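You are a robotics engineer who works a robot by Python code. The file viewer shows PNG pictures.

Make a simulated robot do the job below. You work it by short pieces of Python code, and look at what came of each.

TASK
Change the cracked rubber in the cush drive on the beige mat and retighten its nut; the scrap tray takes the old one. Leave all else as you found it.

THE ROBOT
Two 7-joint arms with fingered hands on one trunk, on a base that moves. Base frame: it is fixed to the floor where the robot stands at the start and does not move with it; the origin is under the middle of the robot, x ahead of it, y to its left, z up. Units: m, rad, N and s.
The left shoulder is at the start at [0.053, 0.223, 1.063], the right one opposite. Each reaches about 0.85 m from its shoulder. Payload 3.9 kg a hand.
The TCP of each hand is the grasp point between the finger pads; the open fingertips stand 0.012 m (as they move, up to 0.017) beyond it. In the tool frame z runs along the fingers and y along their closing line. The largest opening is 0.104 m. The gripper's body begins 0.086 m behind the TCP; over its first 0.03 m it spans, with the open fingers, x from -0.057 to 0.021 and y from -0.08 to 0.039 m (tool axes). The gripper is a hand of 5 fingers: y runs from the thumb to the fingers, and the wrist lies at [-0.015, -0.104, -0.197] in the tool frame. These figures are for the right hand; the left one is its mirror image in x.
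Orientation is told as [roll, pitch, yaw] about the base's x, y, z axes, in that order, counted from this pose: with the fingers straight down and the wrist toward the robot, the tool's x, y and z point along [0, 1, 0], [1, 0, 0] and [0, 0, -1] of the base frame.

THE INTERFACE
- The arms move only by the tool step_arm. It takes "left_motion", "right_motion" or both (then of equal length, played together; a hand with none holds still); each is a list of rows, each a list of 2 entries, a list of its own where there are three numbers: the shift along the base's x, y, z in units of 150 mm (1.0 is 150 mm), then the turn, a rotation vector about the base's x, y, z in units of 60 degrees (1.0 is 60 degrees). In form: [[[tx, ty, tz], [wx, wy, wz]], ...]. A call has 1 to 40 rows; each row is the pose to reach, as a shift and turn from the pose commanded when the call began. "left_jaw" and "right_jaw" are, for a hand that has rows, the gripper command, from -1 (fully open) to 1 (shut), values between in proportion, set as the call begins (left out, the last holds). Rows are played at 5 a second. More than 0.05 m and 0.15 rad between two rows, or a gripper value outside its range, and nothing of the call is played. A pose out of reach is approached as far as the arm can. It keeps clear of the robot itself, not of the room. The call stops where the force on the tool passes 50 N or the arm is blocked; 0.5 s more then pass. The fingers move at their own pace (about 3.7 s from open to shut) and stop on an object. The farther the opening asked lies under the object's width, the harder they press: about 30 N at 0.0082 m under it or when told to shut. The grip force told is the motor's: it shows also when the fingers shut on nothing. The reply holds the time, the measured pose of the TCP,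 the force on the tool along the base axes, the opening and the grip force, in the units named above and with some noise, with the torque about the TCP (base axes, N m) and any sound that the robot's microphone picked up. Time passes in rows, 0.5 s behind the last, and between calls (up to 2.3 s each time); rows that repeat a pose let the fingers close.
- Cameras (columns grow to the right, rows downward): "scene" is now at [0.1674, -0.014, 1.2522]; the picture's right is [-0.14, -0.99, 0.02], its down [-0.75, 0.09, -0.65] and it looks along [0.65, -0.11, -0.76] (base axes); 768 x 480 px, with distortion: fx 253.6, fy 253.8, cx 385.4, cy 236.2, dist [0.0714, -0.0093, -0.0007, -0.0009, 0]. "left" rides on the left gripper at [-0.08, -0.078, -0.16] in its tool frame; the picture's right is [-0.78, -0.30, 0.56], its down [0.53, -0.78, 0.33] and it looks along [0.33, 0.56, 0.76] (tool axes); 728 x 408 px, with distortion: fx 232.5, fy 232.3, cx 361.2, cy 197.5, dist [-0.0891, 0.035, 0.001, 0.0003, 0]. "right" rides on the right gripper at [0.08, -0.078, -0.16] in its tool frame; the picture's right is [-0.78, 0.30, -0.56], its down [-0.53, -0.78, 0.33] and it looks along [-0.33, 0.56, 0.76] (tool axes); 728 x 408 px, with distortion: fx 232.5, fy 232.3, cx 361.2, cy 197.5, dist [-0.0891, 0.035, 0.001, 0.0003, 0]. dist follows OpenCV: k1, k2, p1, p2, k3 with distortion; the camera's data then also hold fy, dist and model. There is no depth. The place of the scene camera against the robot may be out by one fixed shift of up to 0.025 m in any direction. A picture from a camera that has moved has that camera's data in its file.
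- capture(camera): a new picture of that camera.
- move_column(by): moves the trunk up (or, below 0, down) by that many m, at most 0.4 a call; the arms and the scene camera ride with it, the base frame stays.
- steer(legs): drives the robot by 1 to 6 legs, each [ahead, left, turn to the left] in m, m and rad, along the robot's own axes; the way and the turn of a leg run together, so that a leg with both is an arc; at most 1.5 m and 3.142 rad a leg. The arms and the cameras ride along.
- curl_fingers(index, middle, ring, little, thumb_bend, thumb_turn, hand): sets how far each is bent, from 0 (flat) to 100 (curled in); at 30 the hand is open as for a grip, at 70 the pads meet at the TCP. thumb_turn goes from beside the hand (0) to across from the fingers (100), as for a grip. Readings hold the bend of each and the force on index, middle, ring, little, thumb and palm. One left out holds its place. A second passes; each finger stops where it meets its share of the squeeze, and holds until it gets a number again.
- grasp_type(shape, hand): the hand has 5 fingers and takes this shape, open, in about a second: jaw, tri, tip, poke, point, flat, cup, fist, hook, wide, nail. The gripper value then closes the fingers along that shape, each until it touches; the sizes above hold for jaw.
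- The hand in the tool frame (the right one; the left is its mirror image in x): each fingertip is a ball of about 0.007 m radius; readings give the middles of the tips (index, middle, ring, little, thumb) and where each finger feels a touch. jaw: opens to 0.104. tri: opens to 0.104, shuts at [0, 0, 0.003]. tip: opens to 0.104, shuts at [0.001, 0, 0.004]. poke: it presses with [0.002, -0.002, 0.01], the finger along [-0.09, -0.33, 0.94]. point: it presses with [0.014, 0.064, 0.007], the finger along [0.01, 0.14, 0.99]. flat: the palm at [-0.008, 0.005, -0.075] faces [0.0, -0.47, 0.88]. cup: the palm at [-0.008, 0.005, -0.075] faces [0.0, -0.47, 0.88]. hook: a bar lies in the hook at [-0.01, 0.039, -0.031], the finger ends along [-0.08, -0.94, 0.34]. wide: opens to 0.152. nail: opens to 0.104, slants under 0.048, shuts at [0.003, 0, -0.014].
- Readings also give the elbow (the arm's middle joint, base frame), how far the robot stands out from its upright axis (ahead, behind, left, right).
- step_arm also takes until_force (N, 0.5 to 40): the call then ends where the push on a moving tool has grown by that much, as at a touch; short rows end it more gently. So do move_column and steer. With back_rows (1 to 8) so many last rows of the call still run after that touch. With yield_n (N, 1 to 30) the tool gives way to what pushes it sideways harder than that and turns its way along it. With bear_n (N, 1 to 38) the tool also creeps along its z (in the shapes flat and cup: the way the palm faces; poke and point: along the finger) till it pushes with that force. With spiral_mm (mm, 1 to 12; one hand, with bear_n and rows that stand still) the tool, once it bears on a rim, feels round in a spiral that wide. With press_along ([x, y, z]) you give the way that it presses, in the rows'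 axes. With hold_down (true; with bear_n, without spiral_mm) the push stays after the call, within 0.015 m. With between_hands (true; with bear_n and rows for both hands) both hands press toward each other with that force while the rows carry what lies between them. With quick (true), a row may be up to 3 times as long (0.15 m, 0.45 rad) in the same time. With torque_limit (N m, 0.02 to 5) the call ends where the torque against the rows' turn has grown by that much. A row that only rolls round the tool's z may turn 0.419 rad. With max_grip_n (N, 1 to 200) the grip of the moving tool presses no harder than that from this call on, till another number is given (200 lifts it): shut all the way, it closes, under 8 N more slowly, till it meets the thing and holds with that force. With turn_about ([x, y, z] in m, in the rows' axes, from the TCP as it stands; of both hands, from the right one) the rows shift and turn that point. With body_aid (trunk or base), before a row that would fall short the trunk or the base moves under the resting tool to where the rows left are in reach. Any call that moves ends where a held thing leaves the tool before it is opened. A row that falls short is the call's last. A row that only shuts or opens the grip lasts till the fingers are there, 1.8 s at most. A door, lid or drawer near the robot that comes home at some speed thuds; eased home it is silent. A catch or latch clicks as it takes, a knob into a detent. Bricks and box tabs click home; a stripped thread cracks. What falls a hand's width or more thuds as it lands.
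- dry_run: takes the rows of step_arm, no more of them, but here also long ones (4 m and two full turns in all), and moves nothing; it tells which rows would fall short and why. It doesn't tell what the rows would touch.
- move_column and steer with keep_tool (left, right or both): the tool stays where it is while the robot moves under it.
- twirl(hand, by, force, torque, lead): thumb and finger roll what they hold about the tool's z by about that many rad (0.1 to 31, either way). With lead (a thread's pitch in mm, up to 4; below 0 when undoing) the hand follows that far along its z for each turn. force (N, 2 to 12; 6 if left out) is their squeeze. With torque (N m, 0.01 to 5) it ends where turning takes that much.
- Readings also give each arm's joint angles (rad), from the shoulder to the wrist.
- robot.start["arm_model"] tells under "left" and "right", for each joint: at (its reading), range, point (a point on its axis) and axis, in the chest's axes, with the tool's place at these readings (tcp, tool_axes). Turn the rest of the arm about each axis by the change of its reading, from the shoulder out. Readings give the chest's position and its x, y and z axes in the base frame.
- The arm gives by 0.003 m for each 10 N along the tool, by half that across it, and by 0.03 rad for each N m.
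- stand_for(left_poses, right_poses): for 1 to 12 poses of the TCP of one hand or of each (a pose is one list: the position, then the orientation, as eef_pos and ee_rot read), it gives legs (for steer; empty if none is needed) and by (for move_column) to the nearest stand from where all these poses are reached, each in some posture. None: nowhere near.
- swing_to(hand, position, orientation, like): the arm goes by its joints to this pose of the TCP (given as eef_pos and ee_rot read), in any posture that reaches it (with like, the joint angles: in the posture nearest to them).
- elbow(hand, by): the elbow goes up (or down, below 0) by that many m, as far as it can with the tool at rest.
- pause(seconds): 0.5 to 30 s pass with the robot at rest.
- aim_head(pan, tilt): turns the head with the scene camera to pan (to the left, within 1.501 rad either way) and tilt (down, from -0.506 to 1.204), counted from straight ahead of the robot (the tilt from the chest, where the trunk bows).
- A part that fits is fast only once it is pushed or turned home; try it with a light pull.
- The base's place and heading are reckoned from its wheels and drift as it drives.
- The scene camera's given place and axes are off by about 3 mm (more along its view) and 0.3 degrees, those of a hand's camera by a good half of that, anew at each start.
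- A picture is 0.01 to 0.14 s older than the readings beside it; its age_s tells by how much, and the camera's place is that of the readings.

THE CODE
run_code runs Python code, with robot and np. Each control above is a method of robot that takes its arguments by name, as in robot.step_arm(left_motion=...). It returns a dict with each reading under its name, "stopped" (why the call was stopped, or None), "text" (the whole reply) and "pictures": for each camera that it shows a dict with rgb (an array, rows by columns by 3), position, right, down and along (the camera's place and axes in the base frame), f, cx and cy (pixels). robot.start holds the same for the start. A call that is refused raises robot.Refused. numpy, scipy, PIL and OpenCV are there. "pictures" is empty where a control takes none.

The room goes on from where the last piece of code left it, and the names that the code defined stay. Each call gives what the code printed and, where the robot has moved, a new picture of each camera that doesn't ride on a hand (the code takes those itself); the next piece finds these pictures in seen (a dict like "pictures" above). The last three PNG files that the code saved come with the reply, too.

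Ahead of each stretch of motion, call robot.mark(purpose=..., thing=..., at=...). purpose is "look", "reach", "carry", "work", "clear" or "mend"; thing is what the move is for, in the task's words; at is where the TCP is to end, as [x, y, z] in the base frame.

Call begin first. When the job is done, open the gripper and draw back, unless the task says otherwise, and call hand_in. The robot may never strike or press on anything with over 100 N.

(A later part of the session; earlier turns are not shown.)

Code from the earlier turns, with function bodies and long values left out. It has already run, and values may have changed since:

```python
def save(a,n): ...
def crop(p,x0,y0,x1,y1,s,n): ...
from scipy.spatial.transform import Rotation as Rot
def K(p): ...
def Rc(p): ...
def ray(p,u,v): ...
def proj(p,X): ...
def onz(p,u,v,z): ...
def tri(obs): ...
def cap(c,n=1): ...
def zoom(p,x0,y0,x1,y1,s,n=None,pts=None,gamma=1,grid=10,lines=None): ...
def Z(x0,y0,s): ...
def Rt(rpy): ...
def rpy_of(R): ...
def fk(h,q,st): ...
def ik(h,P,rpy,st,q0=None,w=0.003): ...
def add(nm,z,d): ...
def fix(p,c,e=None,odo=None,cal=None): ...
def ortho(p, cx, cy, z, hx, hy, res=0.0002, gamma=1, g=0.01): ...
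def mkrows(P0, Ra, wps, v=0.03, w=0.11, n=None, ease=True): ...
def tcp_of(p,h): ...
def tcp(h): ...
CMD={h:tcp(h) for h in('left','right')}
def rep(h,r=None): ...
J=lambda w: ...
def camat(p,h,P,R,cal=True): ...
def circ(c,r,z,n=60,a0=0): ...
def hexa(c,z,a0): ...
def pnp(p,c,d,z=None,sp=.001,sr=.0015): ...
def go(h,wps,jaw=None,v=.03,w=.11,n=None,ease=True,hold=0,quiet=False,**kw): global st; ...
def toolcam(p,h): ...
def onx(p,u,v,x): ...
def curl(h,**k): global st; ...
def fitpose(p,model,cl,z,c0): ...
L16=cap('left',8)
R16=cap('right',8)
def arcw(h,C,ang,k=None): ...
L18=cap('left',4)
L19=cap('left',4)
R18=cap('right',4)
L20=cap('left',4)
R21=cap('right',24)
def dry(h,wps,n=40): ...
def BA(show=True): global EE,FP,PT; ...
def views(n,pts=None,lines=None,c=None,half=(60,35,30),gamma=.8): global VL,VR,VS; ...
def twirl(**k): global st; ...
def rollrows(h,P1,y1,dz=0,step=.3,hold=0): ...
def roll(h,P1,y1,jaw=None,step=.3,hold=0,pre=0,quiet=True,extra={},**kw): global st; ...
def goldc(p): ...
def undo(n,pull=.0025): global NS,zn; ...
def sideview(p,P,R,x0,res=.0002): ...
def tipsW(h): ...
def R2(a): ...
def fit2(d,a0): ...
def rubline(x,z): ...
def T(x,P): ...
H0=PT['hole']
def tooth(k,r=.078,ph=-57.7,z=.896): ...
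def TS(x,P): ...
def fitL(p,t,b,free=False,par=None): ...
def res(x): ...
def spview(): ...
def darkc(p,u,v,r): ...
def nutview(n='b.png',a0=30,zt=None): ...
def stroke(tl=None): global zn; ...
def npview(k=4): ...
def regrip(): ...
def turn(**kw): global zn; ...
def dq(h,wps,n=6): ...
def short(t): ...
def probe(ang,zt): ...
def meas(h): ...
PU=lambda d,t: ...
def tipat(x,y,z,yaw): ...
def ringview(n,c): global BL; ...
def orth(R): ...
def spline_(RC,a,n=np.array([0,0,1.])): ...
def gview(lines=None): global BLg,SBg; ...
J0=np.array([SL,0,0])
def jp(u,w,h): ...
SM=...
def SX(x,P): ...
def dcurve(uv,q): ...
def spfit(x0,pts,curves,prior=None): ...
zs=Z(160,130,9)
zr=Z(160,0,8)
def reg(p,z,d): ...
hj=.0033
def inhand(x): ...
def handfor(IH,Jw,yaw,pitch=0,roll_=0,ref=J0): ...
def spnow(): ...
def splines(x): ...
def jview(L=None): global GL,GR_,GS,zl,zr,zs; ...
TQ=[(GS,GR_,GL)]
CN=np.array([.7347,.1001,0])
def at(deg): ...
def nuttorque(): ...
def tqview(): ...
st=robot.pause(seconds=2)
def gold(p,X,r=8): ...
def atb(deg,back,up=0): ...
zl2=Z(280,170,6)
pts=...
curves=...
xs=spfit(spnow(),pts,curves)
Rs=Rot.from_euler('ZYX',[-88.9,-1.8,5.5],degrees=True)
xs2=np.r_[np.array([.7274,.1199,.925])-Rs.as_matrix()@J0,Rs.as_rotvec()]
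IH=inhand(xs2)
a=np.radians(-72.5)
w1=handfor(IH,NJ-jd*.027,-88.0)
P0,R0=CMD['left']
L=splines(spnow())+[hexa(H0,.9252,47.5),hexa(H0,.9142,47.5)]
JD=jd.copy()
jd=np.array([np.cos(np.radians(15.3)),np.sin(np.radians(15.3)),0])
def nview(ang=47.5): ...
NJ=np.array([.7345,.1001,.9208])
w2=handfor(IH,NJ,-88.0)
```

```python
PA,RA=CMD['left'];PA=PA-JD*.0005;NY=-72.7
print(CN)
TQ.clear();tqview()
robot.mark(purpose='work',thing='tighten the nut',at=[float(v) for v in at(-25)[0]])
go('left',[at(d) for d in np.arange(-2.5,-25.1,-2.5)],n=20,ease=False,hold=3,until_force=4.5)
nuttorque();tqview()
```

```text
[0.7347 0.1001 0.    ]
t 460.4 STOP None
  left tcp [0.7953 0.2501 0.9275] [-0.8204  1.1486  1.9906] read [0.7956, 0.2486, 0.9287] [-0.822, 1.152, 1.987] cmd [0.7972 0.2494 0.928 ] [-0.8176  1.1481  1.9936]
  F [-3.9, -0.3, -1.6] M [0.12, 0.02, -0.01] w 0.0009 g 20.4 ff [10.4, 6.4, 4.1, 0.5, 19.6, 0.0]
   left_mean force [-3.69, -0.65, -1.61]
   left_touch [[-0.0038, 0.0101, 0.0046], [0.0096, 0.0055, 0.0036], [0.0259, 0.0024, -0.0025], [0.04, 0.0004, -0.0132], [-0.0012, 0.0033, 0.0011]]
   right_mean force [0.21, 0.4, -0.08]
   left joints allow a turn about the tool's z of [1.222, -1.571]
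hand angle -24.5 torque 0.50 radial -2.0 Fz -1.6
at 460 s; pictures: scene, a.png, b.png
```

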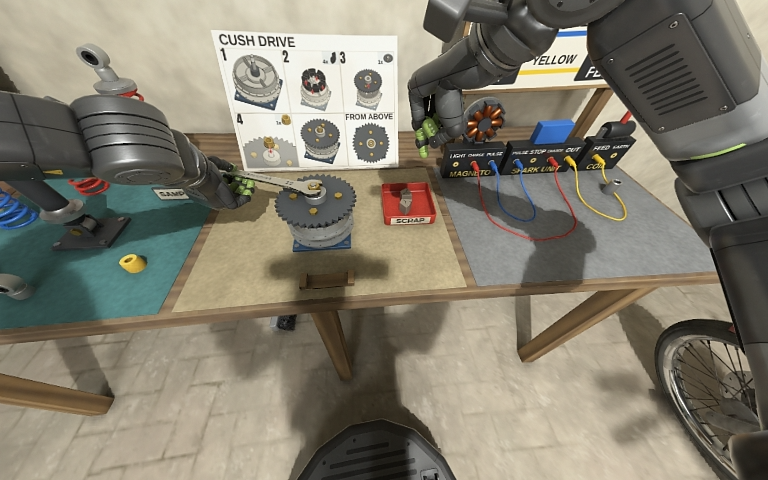

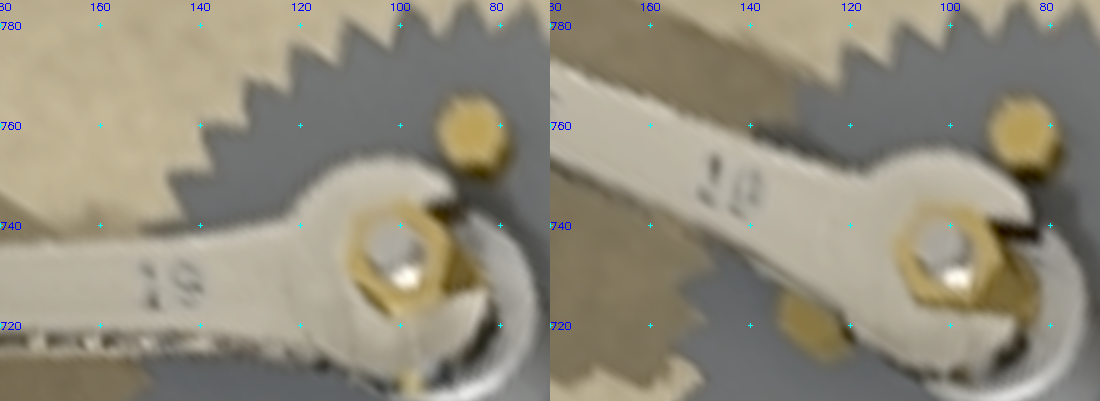

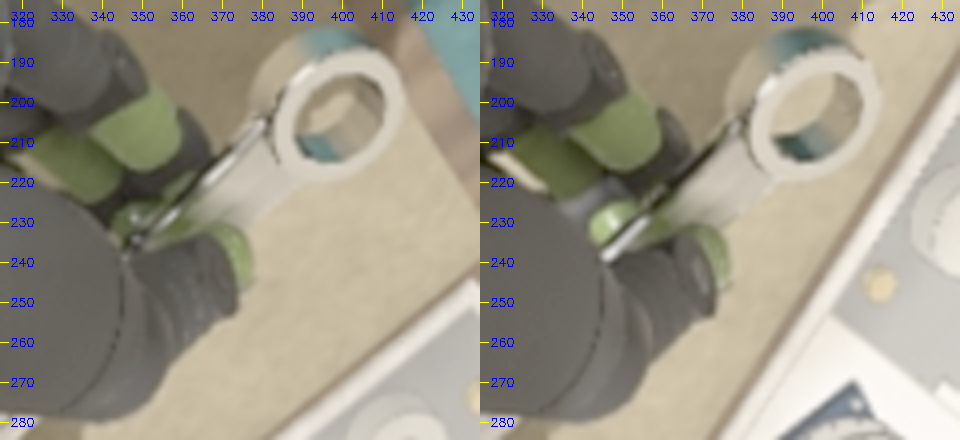

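```python
import linecache
ks=[k for k in linecache.cache if not k.endswith('.py') or 'piece' in k]
print(len(ks),ks[:3],ks[-3:],go.__code__.co_filename)
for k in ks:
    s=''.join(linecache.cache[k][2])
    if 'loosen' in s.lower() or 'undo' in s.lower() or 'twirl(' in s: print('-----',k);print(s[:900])
p=TQ[-1][2]
save(zoom(p,330,150,728,408,4,gamma=1.3),'a.png')
save(zoom(TQ[-1][1],280,0,728,330,4,gamma=1.2),'b.png')
```

```text
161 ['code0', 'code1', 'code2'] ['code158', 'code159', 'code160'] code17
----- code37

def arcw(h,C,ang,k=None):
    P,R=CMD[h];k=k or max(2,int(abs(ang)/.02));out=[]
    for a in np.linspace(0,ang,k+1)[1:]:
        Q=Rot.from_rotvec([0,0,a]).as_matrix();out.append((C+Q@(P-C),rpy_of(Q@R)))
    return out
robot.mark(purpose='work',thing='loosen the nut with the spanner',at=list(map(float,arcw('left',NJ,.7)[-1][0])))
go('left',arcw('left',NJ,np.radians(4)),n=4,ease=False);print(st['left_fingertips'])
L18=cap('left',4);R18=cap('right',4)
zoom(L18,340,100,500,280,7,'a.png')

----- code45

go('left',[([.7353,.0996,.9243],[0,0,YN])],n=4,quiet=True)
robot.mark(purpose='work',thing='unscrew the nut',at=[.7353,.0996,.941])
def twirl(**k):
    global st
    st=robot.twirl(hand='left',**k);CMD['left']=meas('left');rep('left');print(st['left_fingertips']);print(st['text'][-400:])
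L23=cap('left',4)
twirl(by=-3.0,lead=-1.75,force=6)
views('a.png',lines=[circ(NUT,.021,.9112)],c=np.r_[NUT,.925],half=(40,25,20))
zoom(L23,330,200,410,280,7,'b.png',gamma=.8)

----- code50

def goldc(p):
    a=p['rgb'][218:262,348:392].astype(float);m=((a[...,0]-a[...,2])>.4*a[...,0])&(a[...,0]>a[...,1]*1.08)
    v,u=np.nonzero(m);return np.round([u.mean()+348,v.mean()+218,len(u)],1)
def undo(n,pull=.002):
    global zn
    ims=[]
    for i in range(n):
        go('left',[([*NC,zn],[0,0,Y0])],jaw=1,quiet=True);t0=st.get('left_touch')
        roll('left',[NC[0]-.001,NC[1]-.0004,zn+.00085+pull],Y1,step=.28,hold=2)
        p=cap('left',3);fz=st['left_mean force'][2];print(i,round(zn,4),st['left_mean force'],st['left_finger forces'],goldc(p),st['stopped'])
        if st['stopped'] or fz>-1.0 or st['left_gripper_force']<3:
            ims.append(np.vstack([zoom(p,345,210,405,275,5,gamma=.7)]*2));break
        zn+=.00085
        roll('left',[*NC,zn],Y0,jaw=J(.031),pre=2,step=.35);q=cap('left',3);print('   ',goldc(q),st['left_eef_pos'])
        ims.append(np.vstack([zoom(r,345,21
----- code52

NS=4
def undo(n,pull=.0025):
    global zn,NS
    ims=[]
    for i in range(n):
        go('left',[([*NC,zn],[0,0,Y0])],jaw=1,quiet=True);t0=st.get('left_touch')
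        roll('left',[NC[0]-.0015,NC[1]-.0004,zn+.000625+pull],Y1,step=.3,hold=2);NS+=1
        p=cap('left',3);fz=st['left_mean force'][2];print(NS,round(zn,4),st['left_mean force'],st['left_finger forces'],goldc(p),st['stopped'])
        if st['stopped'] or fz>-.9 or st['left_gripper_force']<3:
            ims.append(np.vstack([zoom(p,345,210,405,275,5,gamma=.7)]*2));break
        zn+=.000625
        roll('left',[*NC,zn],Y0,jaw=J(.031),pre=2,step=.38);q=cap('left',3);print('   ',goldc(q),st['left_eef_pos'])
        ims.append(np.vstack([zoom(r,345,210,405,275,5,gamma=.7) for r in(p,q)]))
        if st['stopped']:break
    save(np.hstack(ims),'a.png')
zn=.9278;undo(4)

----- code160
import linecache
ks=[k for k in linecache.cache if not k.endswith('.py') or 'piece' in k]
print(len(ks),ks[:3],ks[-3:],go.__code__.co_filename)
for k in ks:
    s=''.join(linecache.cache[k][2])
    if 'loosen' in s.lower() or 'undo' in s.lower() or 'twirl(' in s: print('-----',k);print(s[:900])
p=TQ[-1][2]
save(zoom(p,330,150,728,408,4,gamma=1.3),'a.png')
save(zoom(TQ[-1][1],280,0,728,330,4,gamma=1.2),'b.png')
at 460 s; pictures: a.png, b.png
```

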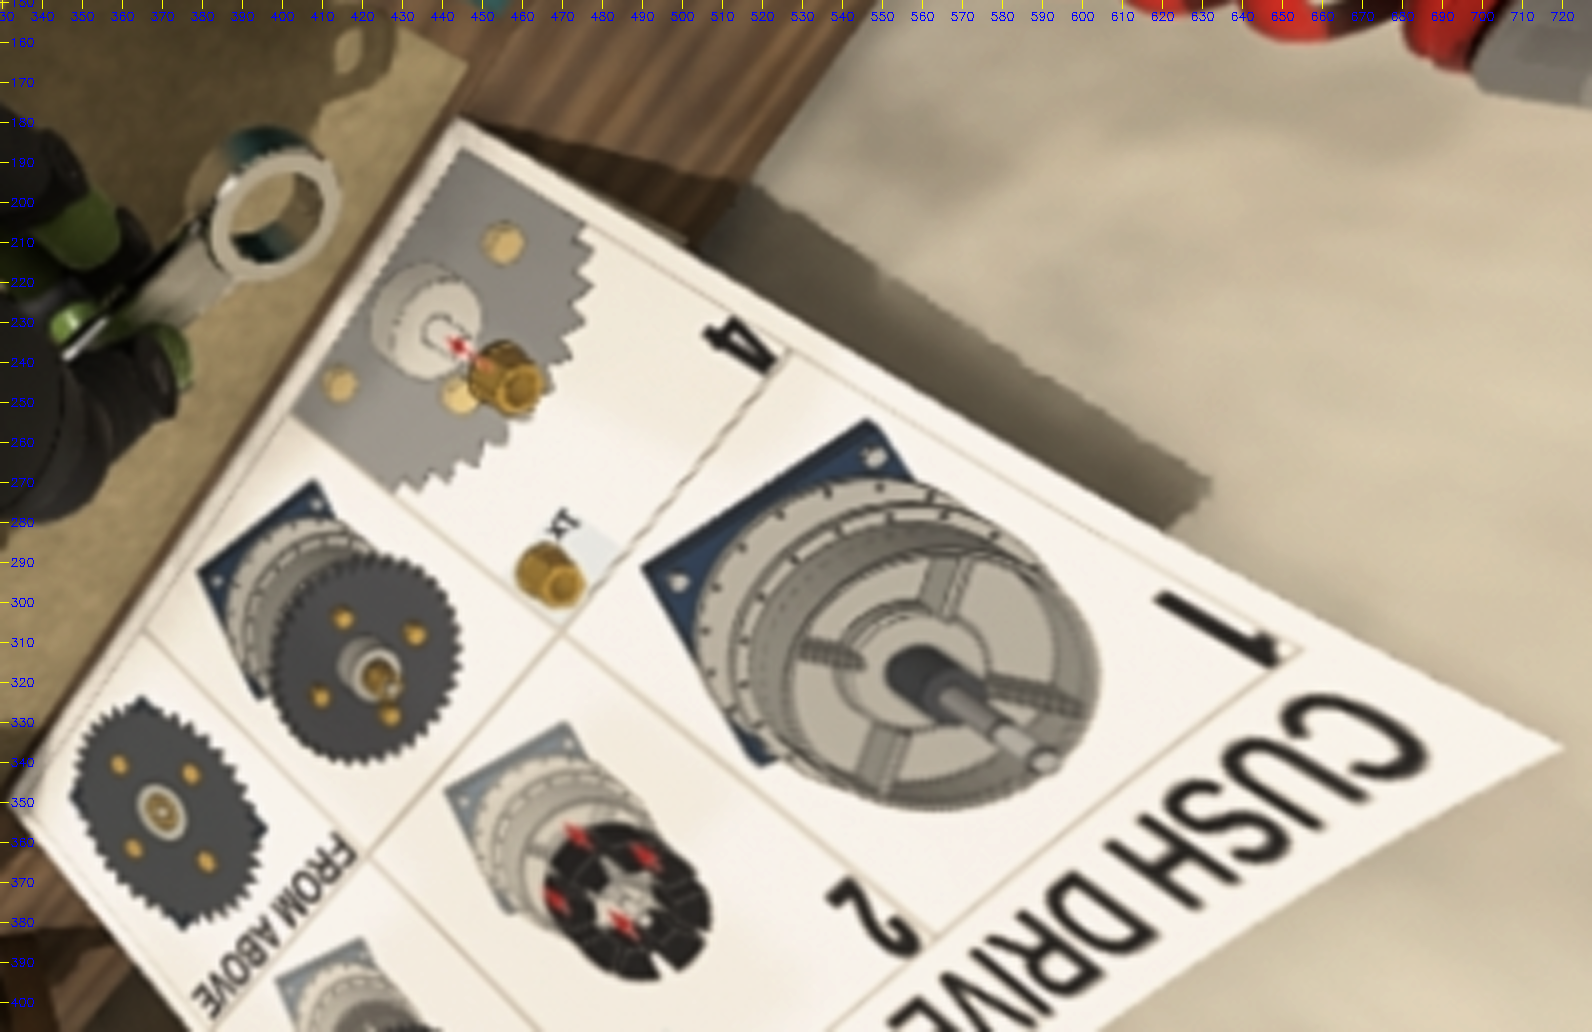

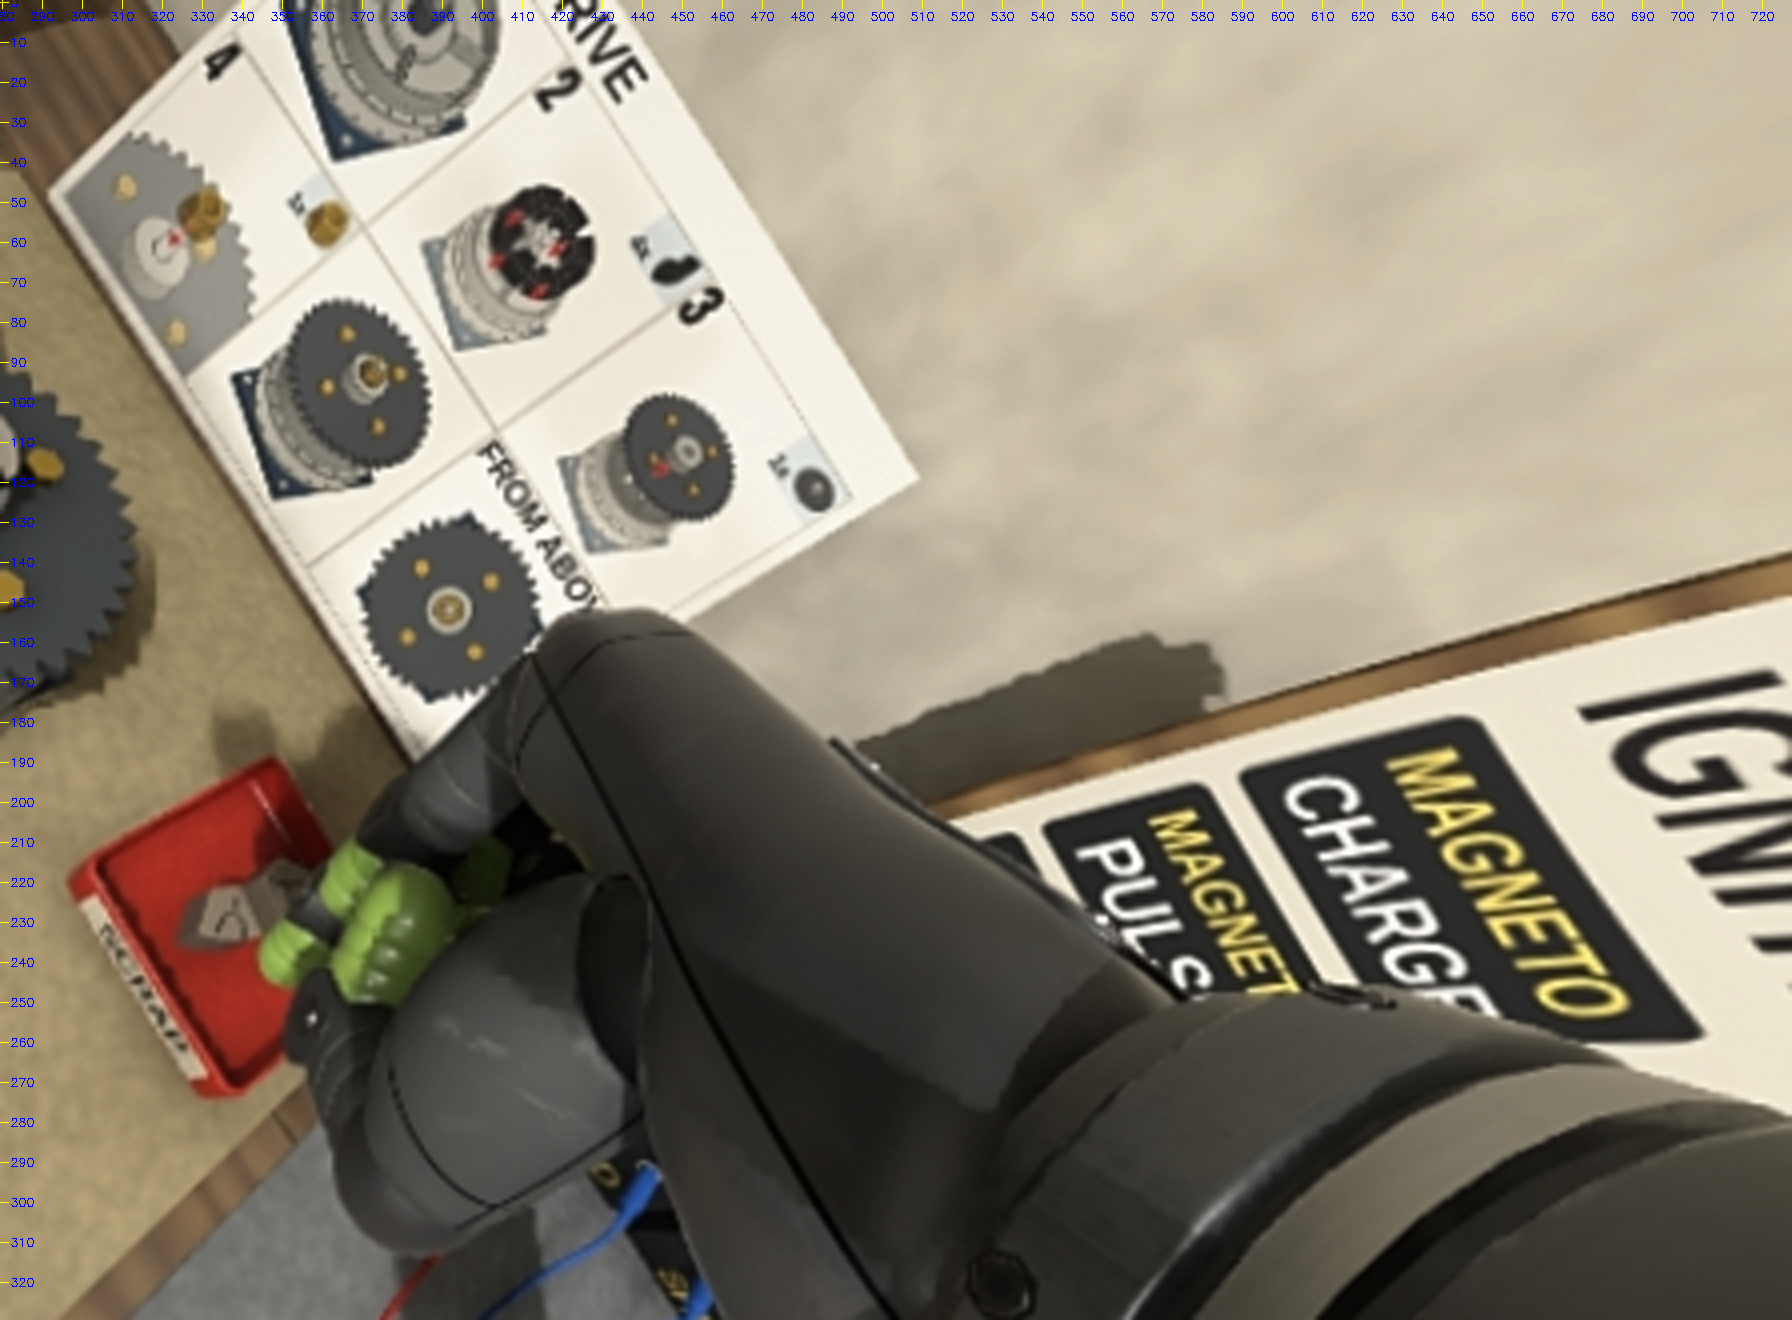

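```python
save(np.hstack([ortho(fix(q,'L'),.734,.102,.9252,.022,.022,.0001,g=.005) for q in(L16,L18,L19,L20)]),'a.png')
save(np.hstack([ortho(q,.734,.102,.9252,.022,.022,.0001,g=.005) for q in(fix(R16,'R'),fix(R18,'R'),fix(R21,'R'),TQ[-1][1])]),'b.png')
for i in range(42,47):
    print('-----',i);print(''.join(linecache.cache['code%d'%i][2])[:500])
```

```text
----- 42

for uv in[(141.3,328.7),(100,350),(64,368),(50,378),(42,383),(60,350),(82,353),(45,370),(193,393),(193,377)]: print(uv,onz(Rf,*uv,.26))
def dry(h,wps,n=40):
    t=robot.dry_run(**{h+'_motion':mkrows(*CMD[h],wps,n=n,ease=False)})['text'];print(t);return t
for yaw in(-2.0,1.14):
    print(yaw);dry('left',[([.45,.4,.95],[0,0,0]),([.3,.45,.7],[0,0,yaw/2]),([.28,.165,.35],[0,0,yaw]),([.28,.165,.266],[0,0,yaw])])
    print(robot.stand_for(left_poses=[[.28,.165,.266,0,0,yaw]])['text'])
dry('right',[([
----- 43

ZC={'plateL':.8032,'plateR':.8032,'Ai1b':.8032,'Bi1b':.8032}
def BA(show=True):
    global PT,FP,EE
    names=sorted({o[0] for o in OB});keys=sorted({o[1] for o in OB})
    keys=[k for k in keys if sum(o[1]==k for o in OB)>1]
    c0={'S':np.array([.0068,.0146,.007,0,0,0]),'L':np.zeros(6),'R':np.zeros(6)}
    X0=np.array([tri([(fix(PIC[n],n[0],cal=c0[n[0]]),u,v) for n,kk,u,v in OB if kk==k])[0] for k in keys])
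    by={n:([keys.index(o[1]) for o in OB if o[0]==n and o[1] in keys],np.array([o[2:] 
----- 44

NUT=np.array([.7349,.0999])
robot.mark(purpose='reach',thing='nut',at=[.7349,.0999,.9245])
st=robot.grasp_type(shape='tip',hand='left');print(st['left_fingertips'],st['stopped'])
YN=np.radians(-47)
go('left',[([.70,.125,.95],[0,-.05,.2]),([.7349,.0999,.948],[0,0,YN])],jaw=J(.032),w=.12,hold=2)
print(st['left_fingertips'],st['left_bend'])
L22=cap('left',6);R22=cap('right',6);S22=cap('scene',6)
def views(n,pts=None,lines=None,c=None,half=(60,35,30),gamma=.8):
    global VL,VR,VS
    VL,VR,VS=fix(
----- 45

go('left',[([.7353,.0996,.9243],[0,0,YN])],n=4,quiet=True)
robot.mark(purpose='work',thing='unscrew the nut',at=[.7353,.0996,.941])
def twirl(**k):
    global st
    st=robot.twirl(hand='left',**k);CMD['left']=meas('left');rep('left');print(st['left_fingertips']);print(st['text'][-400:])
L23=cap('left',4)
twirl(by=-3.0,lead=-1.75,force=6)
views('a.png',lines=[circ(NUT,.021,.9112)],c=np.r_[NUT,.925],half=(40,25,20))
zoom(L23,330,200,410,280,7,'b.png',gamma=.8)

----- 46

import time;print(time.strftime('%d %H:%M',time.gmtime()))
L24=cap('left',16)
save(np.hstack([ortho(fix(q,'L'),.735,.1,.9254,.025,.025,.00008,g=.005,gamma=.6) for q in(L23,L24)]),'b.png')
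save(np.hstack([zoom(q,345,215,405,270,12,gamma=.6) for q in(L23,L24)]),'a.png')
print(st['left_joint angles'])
at 460 s; pictures: a.png, b.png
```

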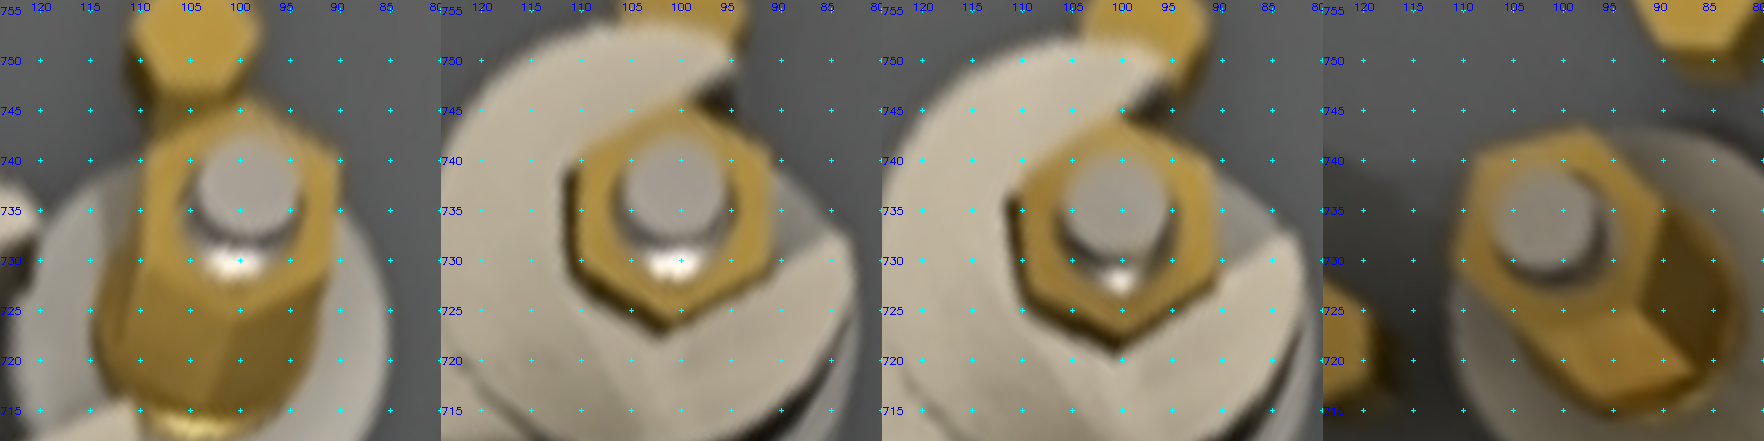

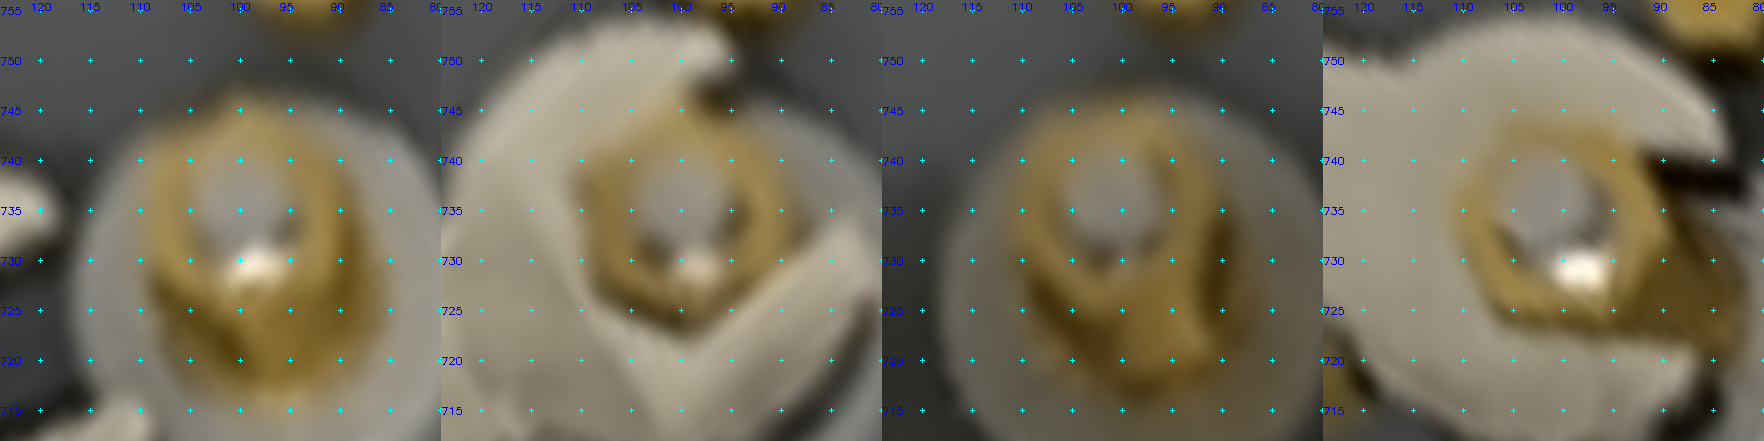

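```python
robot.mark(purpose='work',thing='tighten the nut',at=[float(v) for v in at(-33)[0]])
go('left',[at(d) for d in np.arange(-27,-33.1,-2)],n=10,ease=False,hold=4,until_force=1.8)
nuttorque();tqview();print(st['text'][-300:])
```

```text
t 463.3 STOP stopped in row 12 (left hand): the force on the tool changed by as much as was asked; the commanded pose now lies on the row's line, as far along as the tool got
  left tcp [0.8149 0.2405 0.9274] [-0.8122  1.1474  1.8638] read [0.8156, 0.2389, 0.9285] [-0.813, 1.149, 1.865] cmd [0.8153 0.2397 0.928 ] [-0.8126  1.1482  1.8644]
  F [-2.0, 1.0, -2.6] M [0.12, -0.04, -0.01] w 0.0009 g 19.8 ff [10.3, 6.3, 4.2, 0.4, 19.7, 0.1]
   left_mean force [-4.47, -0.52, -1.87]
   left_touch [[-0.005, 0.0112, 0.0041], [0.0104, 0.005, 0.0044], [0.026, 0.0025, -0.0021], [0.039, 0.0008, -0.0123], [-0.0008, 0.0041, 0.0017]]
   right_mean force [-0.11, 0.35, -0.1]
   left joints allow a turn about the tool's z of [1.047, -4.363]
   stopped in row 12 (left hand) the force on the tool changed by as much as was asked; the commanded pose now lies on the row's line, as far along as the tool got
hand angle -32.3 torque 0.57 radial -2.7 Fz -1.9
 0.0499, 1.0663]
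chest axes: [[0.9876, -0.0023, -0.157], [0.0023, 1.0, -0.0001], [0.157, -0.0003, 0.9876]]
head pan, tilt: [-0.147, 0.705]
stopped in row 12 (left hand): the force on the tool changed by as much as was asked; the commanded pose now lies on the row's line, as far along as the tool got
at 463 s; pictures: scene, a.png, b.png
```

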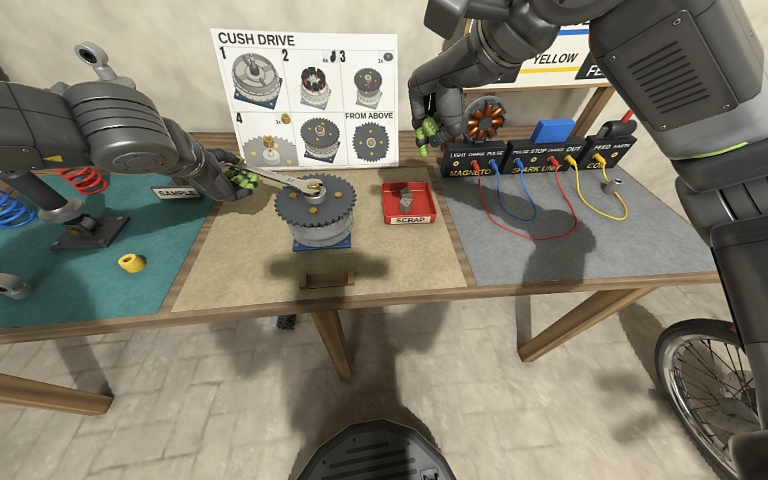

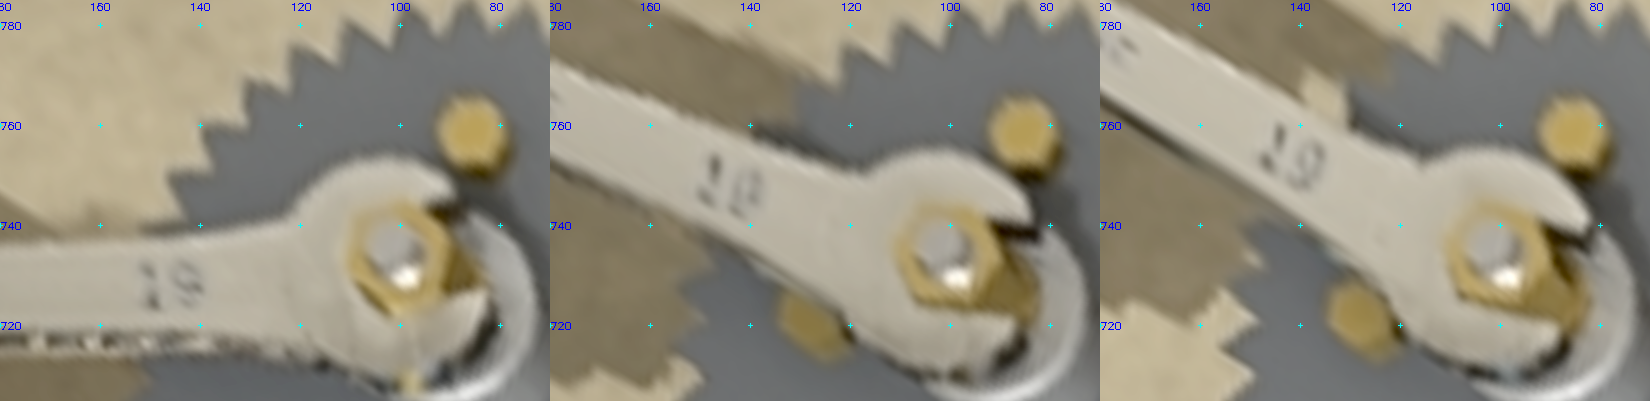

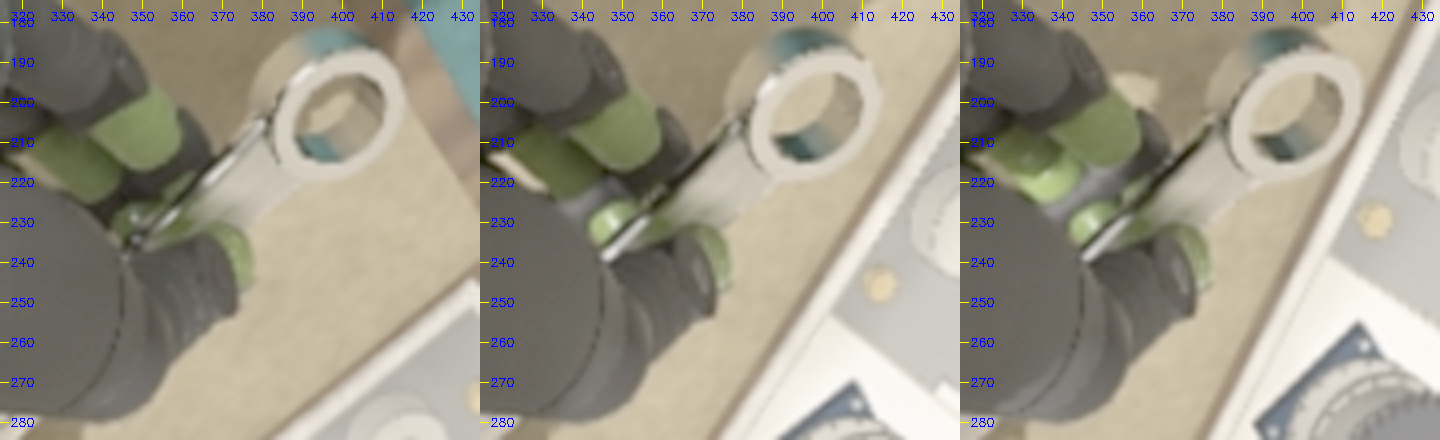

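```python
print([j['range'] for j in robot.start['arm_model']['left']['joints']] if 'joints' in robot.start['arm_model']['left'] else robot.start['arm_model']['left'])
q0=st['left_joint angles'];print(q0)
T=np.array(st['left_fingertips']);print('tips in spanner frame',(T-IH[0])@IH[1])
O=np.zeros(3)
for r in(-20,-30,-40,-50):
    w=handfor(IH,[.606,.22,.8145+.00925*np.sin(np.radians(-r))+.00275*np.cos(np.radians(r))],-93.5,0,r,ref=O)
    print(r,w);print(w[0]+T@Rt(w[1]).T)
    q,e,m=ik('left',w[0],w[1],st,q0);print('  q',q,e,m)
    wm=handfor(IH,[.68,.33,.94],-96,0,r/2,ref=O);wa=(w[0]+[0,0,.04],w[1])
    print('  ',dq('left',[at(-29.5),atb(-29.5,.034),wm,wa,w],n=24).split('left fingertips')[0])
save(np.hstack([ortho(p,.6,.1,.8145,.05,.08,.0002,.7,.02) for p in TQ[-1][:2]]),'a.png')
```

```text
{'at': [1.46206, 0.88157, -0.49759, 1.96664, 1.15611, -2.01097, 0.6929], 'range': [[-1.15192, 2.96706], [-0.40143, 2.56563], [-2.56563, 2.56563], [0.03491, 2.51327], [-2.86234, 2.86234], [-2.00713, 2.00713], [-3.00197, 3.00197]], 'point': [[0.0382, 0.1527, 0.0005], [0.0382, 0.2223, 0.0006], [0.1003, 0.2981, -0.006], [0.2545, 0.469, -0.0048], [0.2872, 0.425, 0.0774], [0.3244, 0.3061, 0.241], [0.3638, 0.3061, 0.2026]], 'axis': [[0.0001, -1.0, -0.0007], [0.1069, -0.0007, 0.9943], [-0.6322, -0.7719, 0.0674], [0.6233, -0.5583, -0.5475], [-0.1809, 0.5782, -0.7956], [-0.4451, -0.7694, -0.458], [-0.7163, -0.001, 0.6978]], 'slides': [False, False, False, False, False, False, False], 'tcp': [0.4576, 0.2913, 0.0619], 'tool_axes': [[-0.0007, 1.0, 0.0007], [0.9884, 0.0006, 0.1521], [0.1521, 0.0008, -0.9884]]}
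[-0.892, 2.429, 0.908, 1.81, -1.916, 0.803, 0.677]
tips in spanner frame [[ 0.0313  0.0002 -0.0051]
 [ 0.0472  0.0037 -0.0062]
 [ 0.0639 -0.0024 -0.0064]
 [ 0.0795 -0.0138 -0.0067]
 [ 0.0373  0.0003  0.0095]]
-20 (array([0.6064, 0.1798, 0.8273]), array([-0.4549,  0.8561,  2.6471]))
[[0.6026 0.1889 0.8154]
 [0.6045 0.1728 0.8132]
 [0.5976 0.1565 0.8151]
 [0.5859 0.1416 0.8187]
 [0.6072 0.1826 0.8291]]
  q [-1.1519  2.5656  1.1664  2.2496 -1.8459  1.4587  1.5003] 0.023679415827435376 2.220446049250313e-16
   left hand would fall short: row 21, 22, 23, 24 (row 21: joint 1, 2 at its end (1 is at the shoulder); short by 0.016 m and 0.017 rad; another posture of the arm reaches the last pose; with body_aid the robot looks for a place from which the rows are in reach)

-30 (array([0.6076, 0.1797, 0.8279]), array([-0.3598,  0.6952,  2.7139]))
[[0.6017 0.1889 0.817 ]
 [0.6032 0.1729 0.8143]
 [0.5968 0.1565 0.8172]
 [0.5859 0.1416 0.8226]
 [0.6087 0.1825 0.8296]]
  q [-1.1519  2.5656  1.209   2.1404 -1.6453  1.4728  1.3311] 0.023571910800511596 4.440892098500626e-16
   left hand would fall short: row 20, 21, 22, 23, 24 (row 20: joint 1, 2 at its end (1 is at the shoulder); short by 0.004 m and 0.0 rad; another posture of the arm reaches the last pose; with body_aid the robot looks for a place from which the rows are in reach)

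-40 (array([0.6086, 0.1796, 0.8282]), array([-0.2876,  0.5309,  2.7556]))
[[0.601  0.189  0.8185]
 [0.602  0.173  0.8154]
 [0.5961 0.1565 0.8192]
 [0.5863 0.1416 0.8263]
 [0.61   0.1824 0.8296]]
  q [-1.1519  2.5656  1.2278  2.0294 -1.4668  1.5072  1.1683] 0.028739596556724575 2.220446049250313e-16
   left hand would fall short: row 20, 21, 22, 23, 24 (row 20: joint 1, 2 at its end (1 is at the shoulder); short by 0.013 m and 0.035 rad; another posture of the arm reaches the last pose; with body_aid the robot looks for a place from which the rows are in reach)

-50 (array([0.6095, 0.1796, 0.828 ]), array([-0.2282,  0.3648,  2.7814]))
[[0.6003 0.189  0.8199]
 [0.6007 0.1731 0.8165]
 [0.5956 0.1566 0.8211]
 [0.5872 0.1415 0.8296]
 [0.6112 0.1823 0.8292]]
  q [-1.1519  2.5656  1.227   1.9249 -1.3109  1.5576  1.0212] 0.03871114275116756 2.220446049250313e-16
   left hand would fall short: row 19, 20, 21, 22, 23, 24 (row 19: joint 1, 2 at its end (1 is at the shoulder); short by 0.008 m and 0.017 rad; another posture of the arm reaches the last pose; with body_aid the robot looks for a place from which the rows are in reach)
at 463 s; pictures: scene, a.png
```

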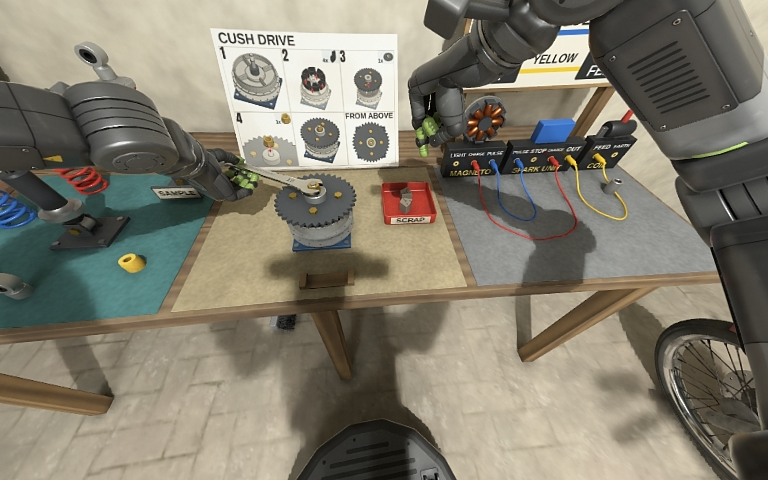

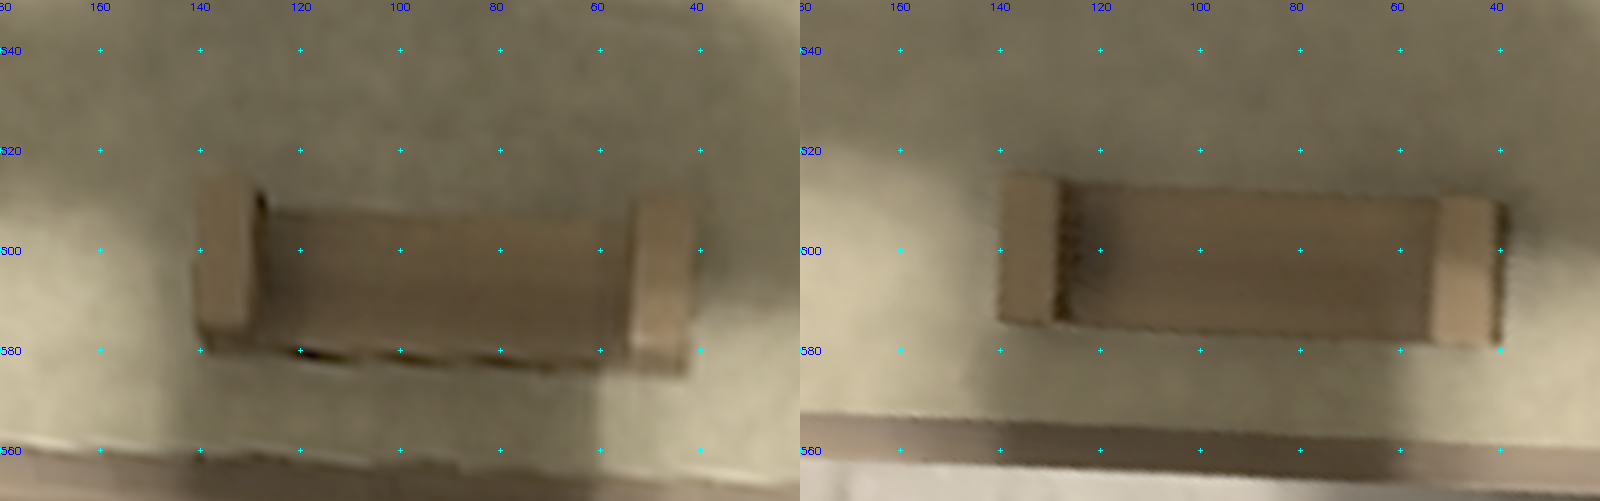

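```python
IH2=(IH[0]+IH[1]@[0,0,.0016],IH[1])
EDGE=np.array([.083,.00925,-.00275])   # far lower edge above the left post
def lay(r,dz=0,dx=0): return handfor(IH2,[.6075+dx,.135,.8145+dz],-92.8,0,r,ref=EDGE)
for r in(-45,-58):
    w=lay(r);print(r,w);print(w[0]+T@Rt(w[1]).T)
    for dz in(0,-.04,-.07,-.1,-.13):
        s2=dict(st);s2['chest position']=np.array(st['chest position'])+[0,0,dz]
        q,e,m=ik('left',w[0],w[1],s2,q0);print('  ',dz,'q',q,round(e,4),round(m,3),fk('left',q,s2)[2][[3,5]].ravel())
    for qq in([1.75,.68,-1.8,2.0,-1.4,1.43,1.0],[1.2,.9,-1.,2.,1.5,-1.5,-2]):
        q,e,m=ik('left',w[0],w[1],st,qq);print('  other',q,round(e,4),round(m,3),fk('left',q,st)[2][[3,5]].ravel())
print(st['chest position'],st['left_bend'])
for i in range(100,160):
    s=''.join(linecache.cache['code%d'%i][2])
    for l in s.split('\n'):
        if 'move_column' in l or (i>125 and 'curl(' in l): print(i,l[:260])
```

```text
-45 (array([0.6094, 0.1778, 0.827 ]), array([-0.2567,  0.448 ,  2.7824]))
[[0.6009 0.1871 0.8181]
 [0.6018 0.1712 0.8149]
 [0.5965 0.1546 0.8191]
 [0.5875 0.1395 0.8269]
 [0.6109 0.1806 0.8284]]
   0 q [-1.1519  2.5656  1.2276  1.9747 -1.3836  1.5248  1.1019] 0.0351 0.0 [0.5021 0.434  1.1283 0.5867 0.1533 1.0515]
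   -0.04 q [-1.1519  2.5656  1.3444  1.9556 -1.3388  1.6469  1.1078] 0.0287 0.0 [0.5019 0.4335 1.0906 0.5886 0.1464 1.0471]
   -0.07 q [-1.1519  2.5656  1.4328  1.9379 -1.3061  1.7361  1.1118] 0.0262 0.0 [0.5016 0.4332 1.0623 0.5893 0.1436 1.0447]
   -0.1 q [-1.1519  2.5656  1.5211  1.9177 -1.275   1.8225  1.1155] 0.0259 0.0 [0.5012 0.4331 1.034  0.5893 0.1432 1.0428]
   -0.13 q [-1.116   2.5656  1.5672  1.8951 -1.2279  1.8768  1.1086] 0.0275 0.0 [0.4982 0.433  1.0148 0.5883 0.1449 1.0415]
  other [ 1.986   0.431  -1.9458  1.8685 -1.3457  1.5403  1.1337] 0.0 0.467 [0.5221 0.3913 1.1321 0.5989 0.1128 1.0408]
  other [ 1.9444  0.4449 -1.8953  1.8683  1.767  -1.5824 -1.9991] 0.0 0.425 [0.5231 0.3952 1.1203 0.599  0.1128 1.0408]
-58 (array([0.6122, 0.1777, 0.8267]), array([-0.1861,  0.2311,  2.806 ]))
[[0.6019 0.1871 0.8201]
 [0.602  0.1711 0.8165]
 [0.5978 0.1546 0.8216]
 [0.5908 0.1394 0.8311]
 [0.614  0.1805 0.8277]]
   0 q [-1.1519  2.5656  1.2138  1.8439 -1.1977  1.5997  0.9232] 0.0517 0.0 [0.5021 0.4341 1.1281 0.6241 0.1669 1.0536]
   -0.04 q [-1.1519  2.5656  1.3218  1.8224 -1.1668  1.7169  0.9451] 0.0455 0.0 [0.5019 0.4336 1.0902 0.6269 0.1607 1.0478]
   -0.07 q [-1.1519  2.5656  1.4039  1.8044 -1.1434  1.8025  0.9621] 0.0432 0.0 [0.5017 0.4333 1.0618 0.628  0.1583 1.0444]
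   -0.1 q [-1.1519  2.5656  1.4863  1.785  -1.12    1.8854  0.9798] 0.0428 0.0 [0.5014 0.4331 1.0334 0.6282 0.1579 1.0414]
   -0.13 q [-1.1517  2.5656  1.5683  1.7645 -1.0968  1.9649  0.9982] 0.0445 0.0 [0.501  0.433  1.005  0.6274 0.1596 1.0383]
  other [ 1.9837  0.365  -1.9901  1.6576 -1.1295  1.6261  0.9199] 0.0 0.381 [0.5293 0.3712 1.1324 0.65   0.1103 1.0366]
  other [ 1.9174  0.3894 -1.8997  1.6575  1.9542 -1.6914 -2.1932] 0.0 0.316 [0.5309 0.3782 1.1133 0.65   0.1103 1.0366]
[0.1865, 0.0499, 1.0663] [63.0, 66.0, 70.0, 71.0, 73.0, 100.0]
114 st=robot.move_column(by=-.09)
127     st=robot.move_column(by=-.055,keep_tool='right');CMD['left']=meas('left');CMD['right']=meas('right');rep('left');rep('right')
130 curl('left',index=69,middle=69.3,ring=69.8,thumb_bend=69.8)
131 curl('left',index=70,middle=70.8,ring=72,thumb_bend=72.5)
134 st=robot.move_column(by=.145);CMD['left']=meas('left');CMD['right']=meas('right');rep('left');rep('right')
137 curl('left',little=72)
at 463 s; pictures: none, as the robot has not moved
```

```python
for r in(-45,-58):
  for up in(0,.05):
    w=lay(r,up,-up*.7)
    for dy in(-.07,-.09,-.11):
        s2=dict(st);s2['chest position']=np.array(st['chest position'])+[0,dy,0]
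        q,e,m=ik('left',w[0],w[1],s2,q0);print(r,up,dy,'q',q,round(e,4),round(m,3))
print([ (k,v) for k,v in st.items() if 'base' in k or 'stands' in k or 'sound' in k])
robot.mark(purpose='clear',thing='spanner off the tightened nut',at=[float(v) for v in atb(-29.8,.036)[0]])
go('left',[atb(-31,.0004),atb(-29.8,.001)],n=3,ease=False,quiet=True)
go('left',[atb(-29.8,.036)],n=9,ease=False,until_force=4.5)
nview(18)
```

```text
-45 0 -0.07 q [-0.9956  2.5656  0.983   1.9584 -1.3248  1.422   0.9986] 0.0001 0.0
-45 0 -0.09 q [-0.9457  2.5317  0.9133  1.9749 -1.3207  1.3881  0.9531] 0.0001 0.034
-45 0 -0.11 q [-0.9121  2.4891  0.8644  1.9873 -1.3294  1.3737  0.9098] 0.0001 0.077
-45 0.05 -0.07 q [-0.8372  2.5299  0.9923  2.0883 -1.2065  1.4602  1.0399] 0.0001 0.036
-45 0.05 -0.09 q [-0.7984  2.4826  0.9386  2.1055 -1.2175  1.4498  0.9936] 0.0001 0.083
-45 0.05 -0.11 q [-0.7578  2.4368  0.8822  2.1186 -1.23    1.441   0.9449] 0.0001 0.129
-58 0 -0.07 q [-1.1519  2.5656  1.1473  1.7601 -1.2172  1.6636  0.8373] 0.0037 0.0
-58 0 -0.09 q [-1.0619  2.5656  1.0138  1.7639 -1.1712  1.5934  0.7737] 0.0001 0.0
-58 0 -0.11 q [-0.977   2.5604  0.8877  1.7763 -1.1324  1.5258  0.7072] 0.0001 0.005
-58 0.05 -0.07 q [-0.9371  2.5655  1.0483  1.8916 -1.0543  1.6293  0.8735] 0.0001 0.0
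-58 0.05 -0.09 q [-0.8619  2.5454  0.9445  1.9083 -1.0372  1.584   0.8076] 0.0001 0.02
-58 0.05 -0.11 q [-0.8271  2.5056  0.8939  1.921  -1.0494  1.5778  0.7622] 0.0001 0.06
[('stands out', [0.661, 0.421, 0.505, 0.504])]
t 466.6 STOP None
  left tcp [0.8176 0.281  0.927 ] [-0.8196  1.1449  1.9116] read [0.8176, 0.2791, 0.9269] [-0.815, 1.147, 1.915] cmd [0.8172 0.2788 0.928 ] [-0.8176  1.1481  1.9098]
  F [0.0, -0.2, -1.4] M [0.1, -0.04, -0.02] w 0.0009 g 20.6 ff [10.3, 5.9, 4.0, 0.6, 19.5, 0.1]
   left_touch [[-0.0046, 0.0113, 0.0043], [0.0099, 0.0056, 0.0034], [0.0261, 0.0032, -0.0019], [0.04, 0.001, -0.0128], [-0.0012, 0.0044, 0.0024]]
   left joints allow a turn about the tool's z of [1.047, -4.363]
right origin 210 50
at 467 s; pictures: scene, b.png, c.png, a.png
```

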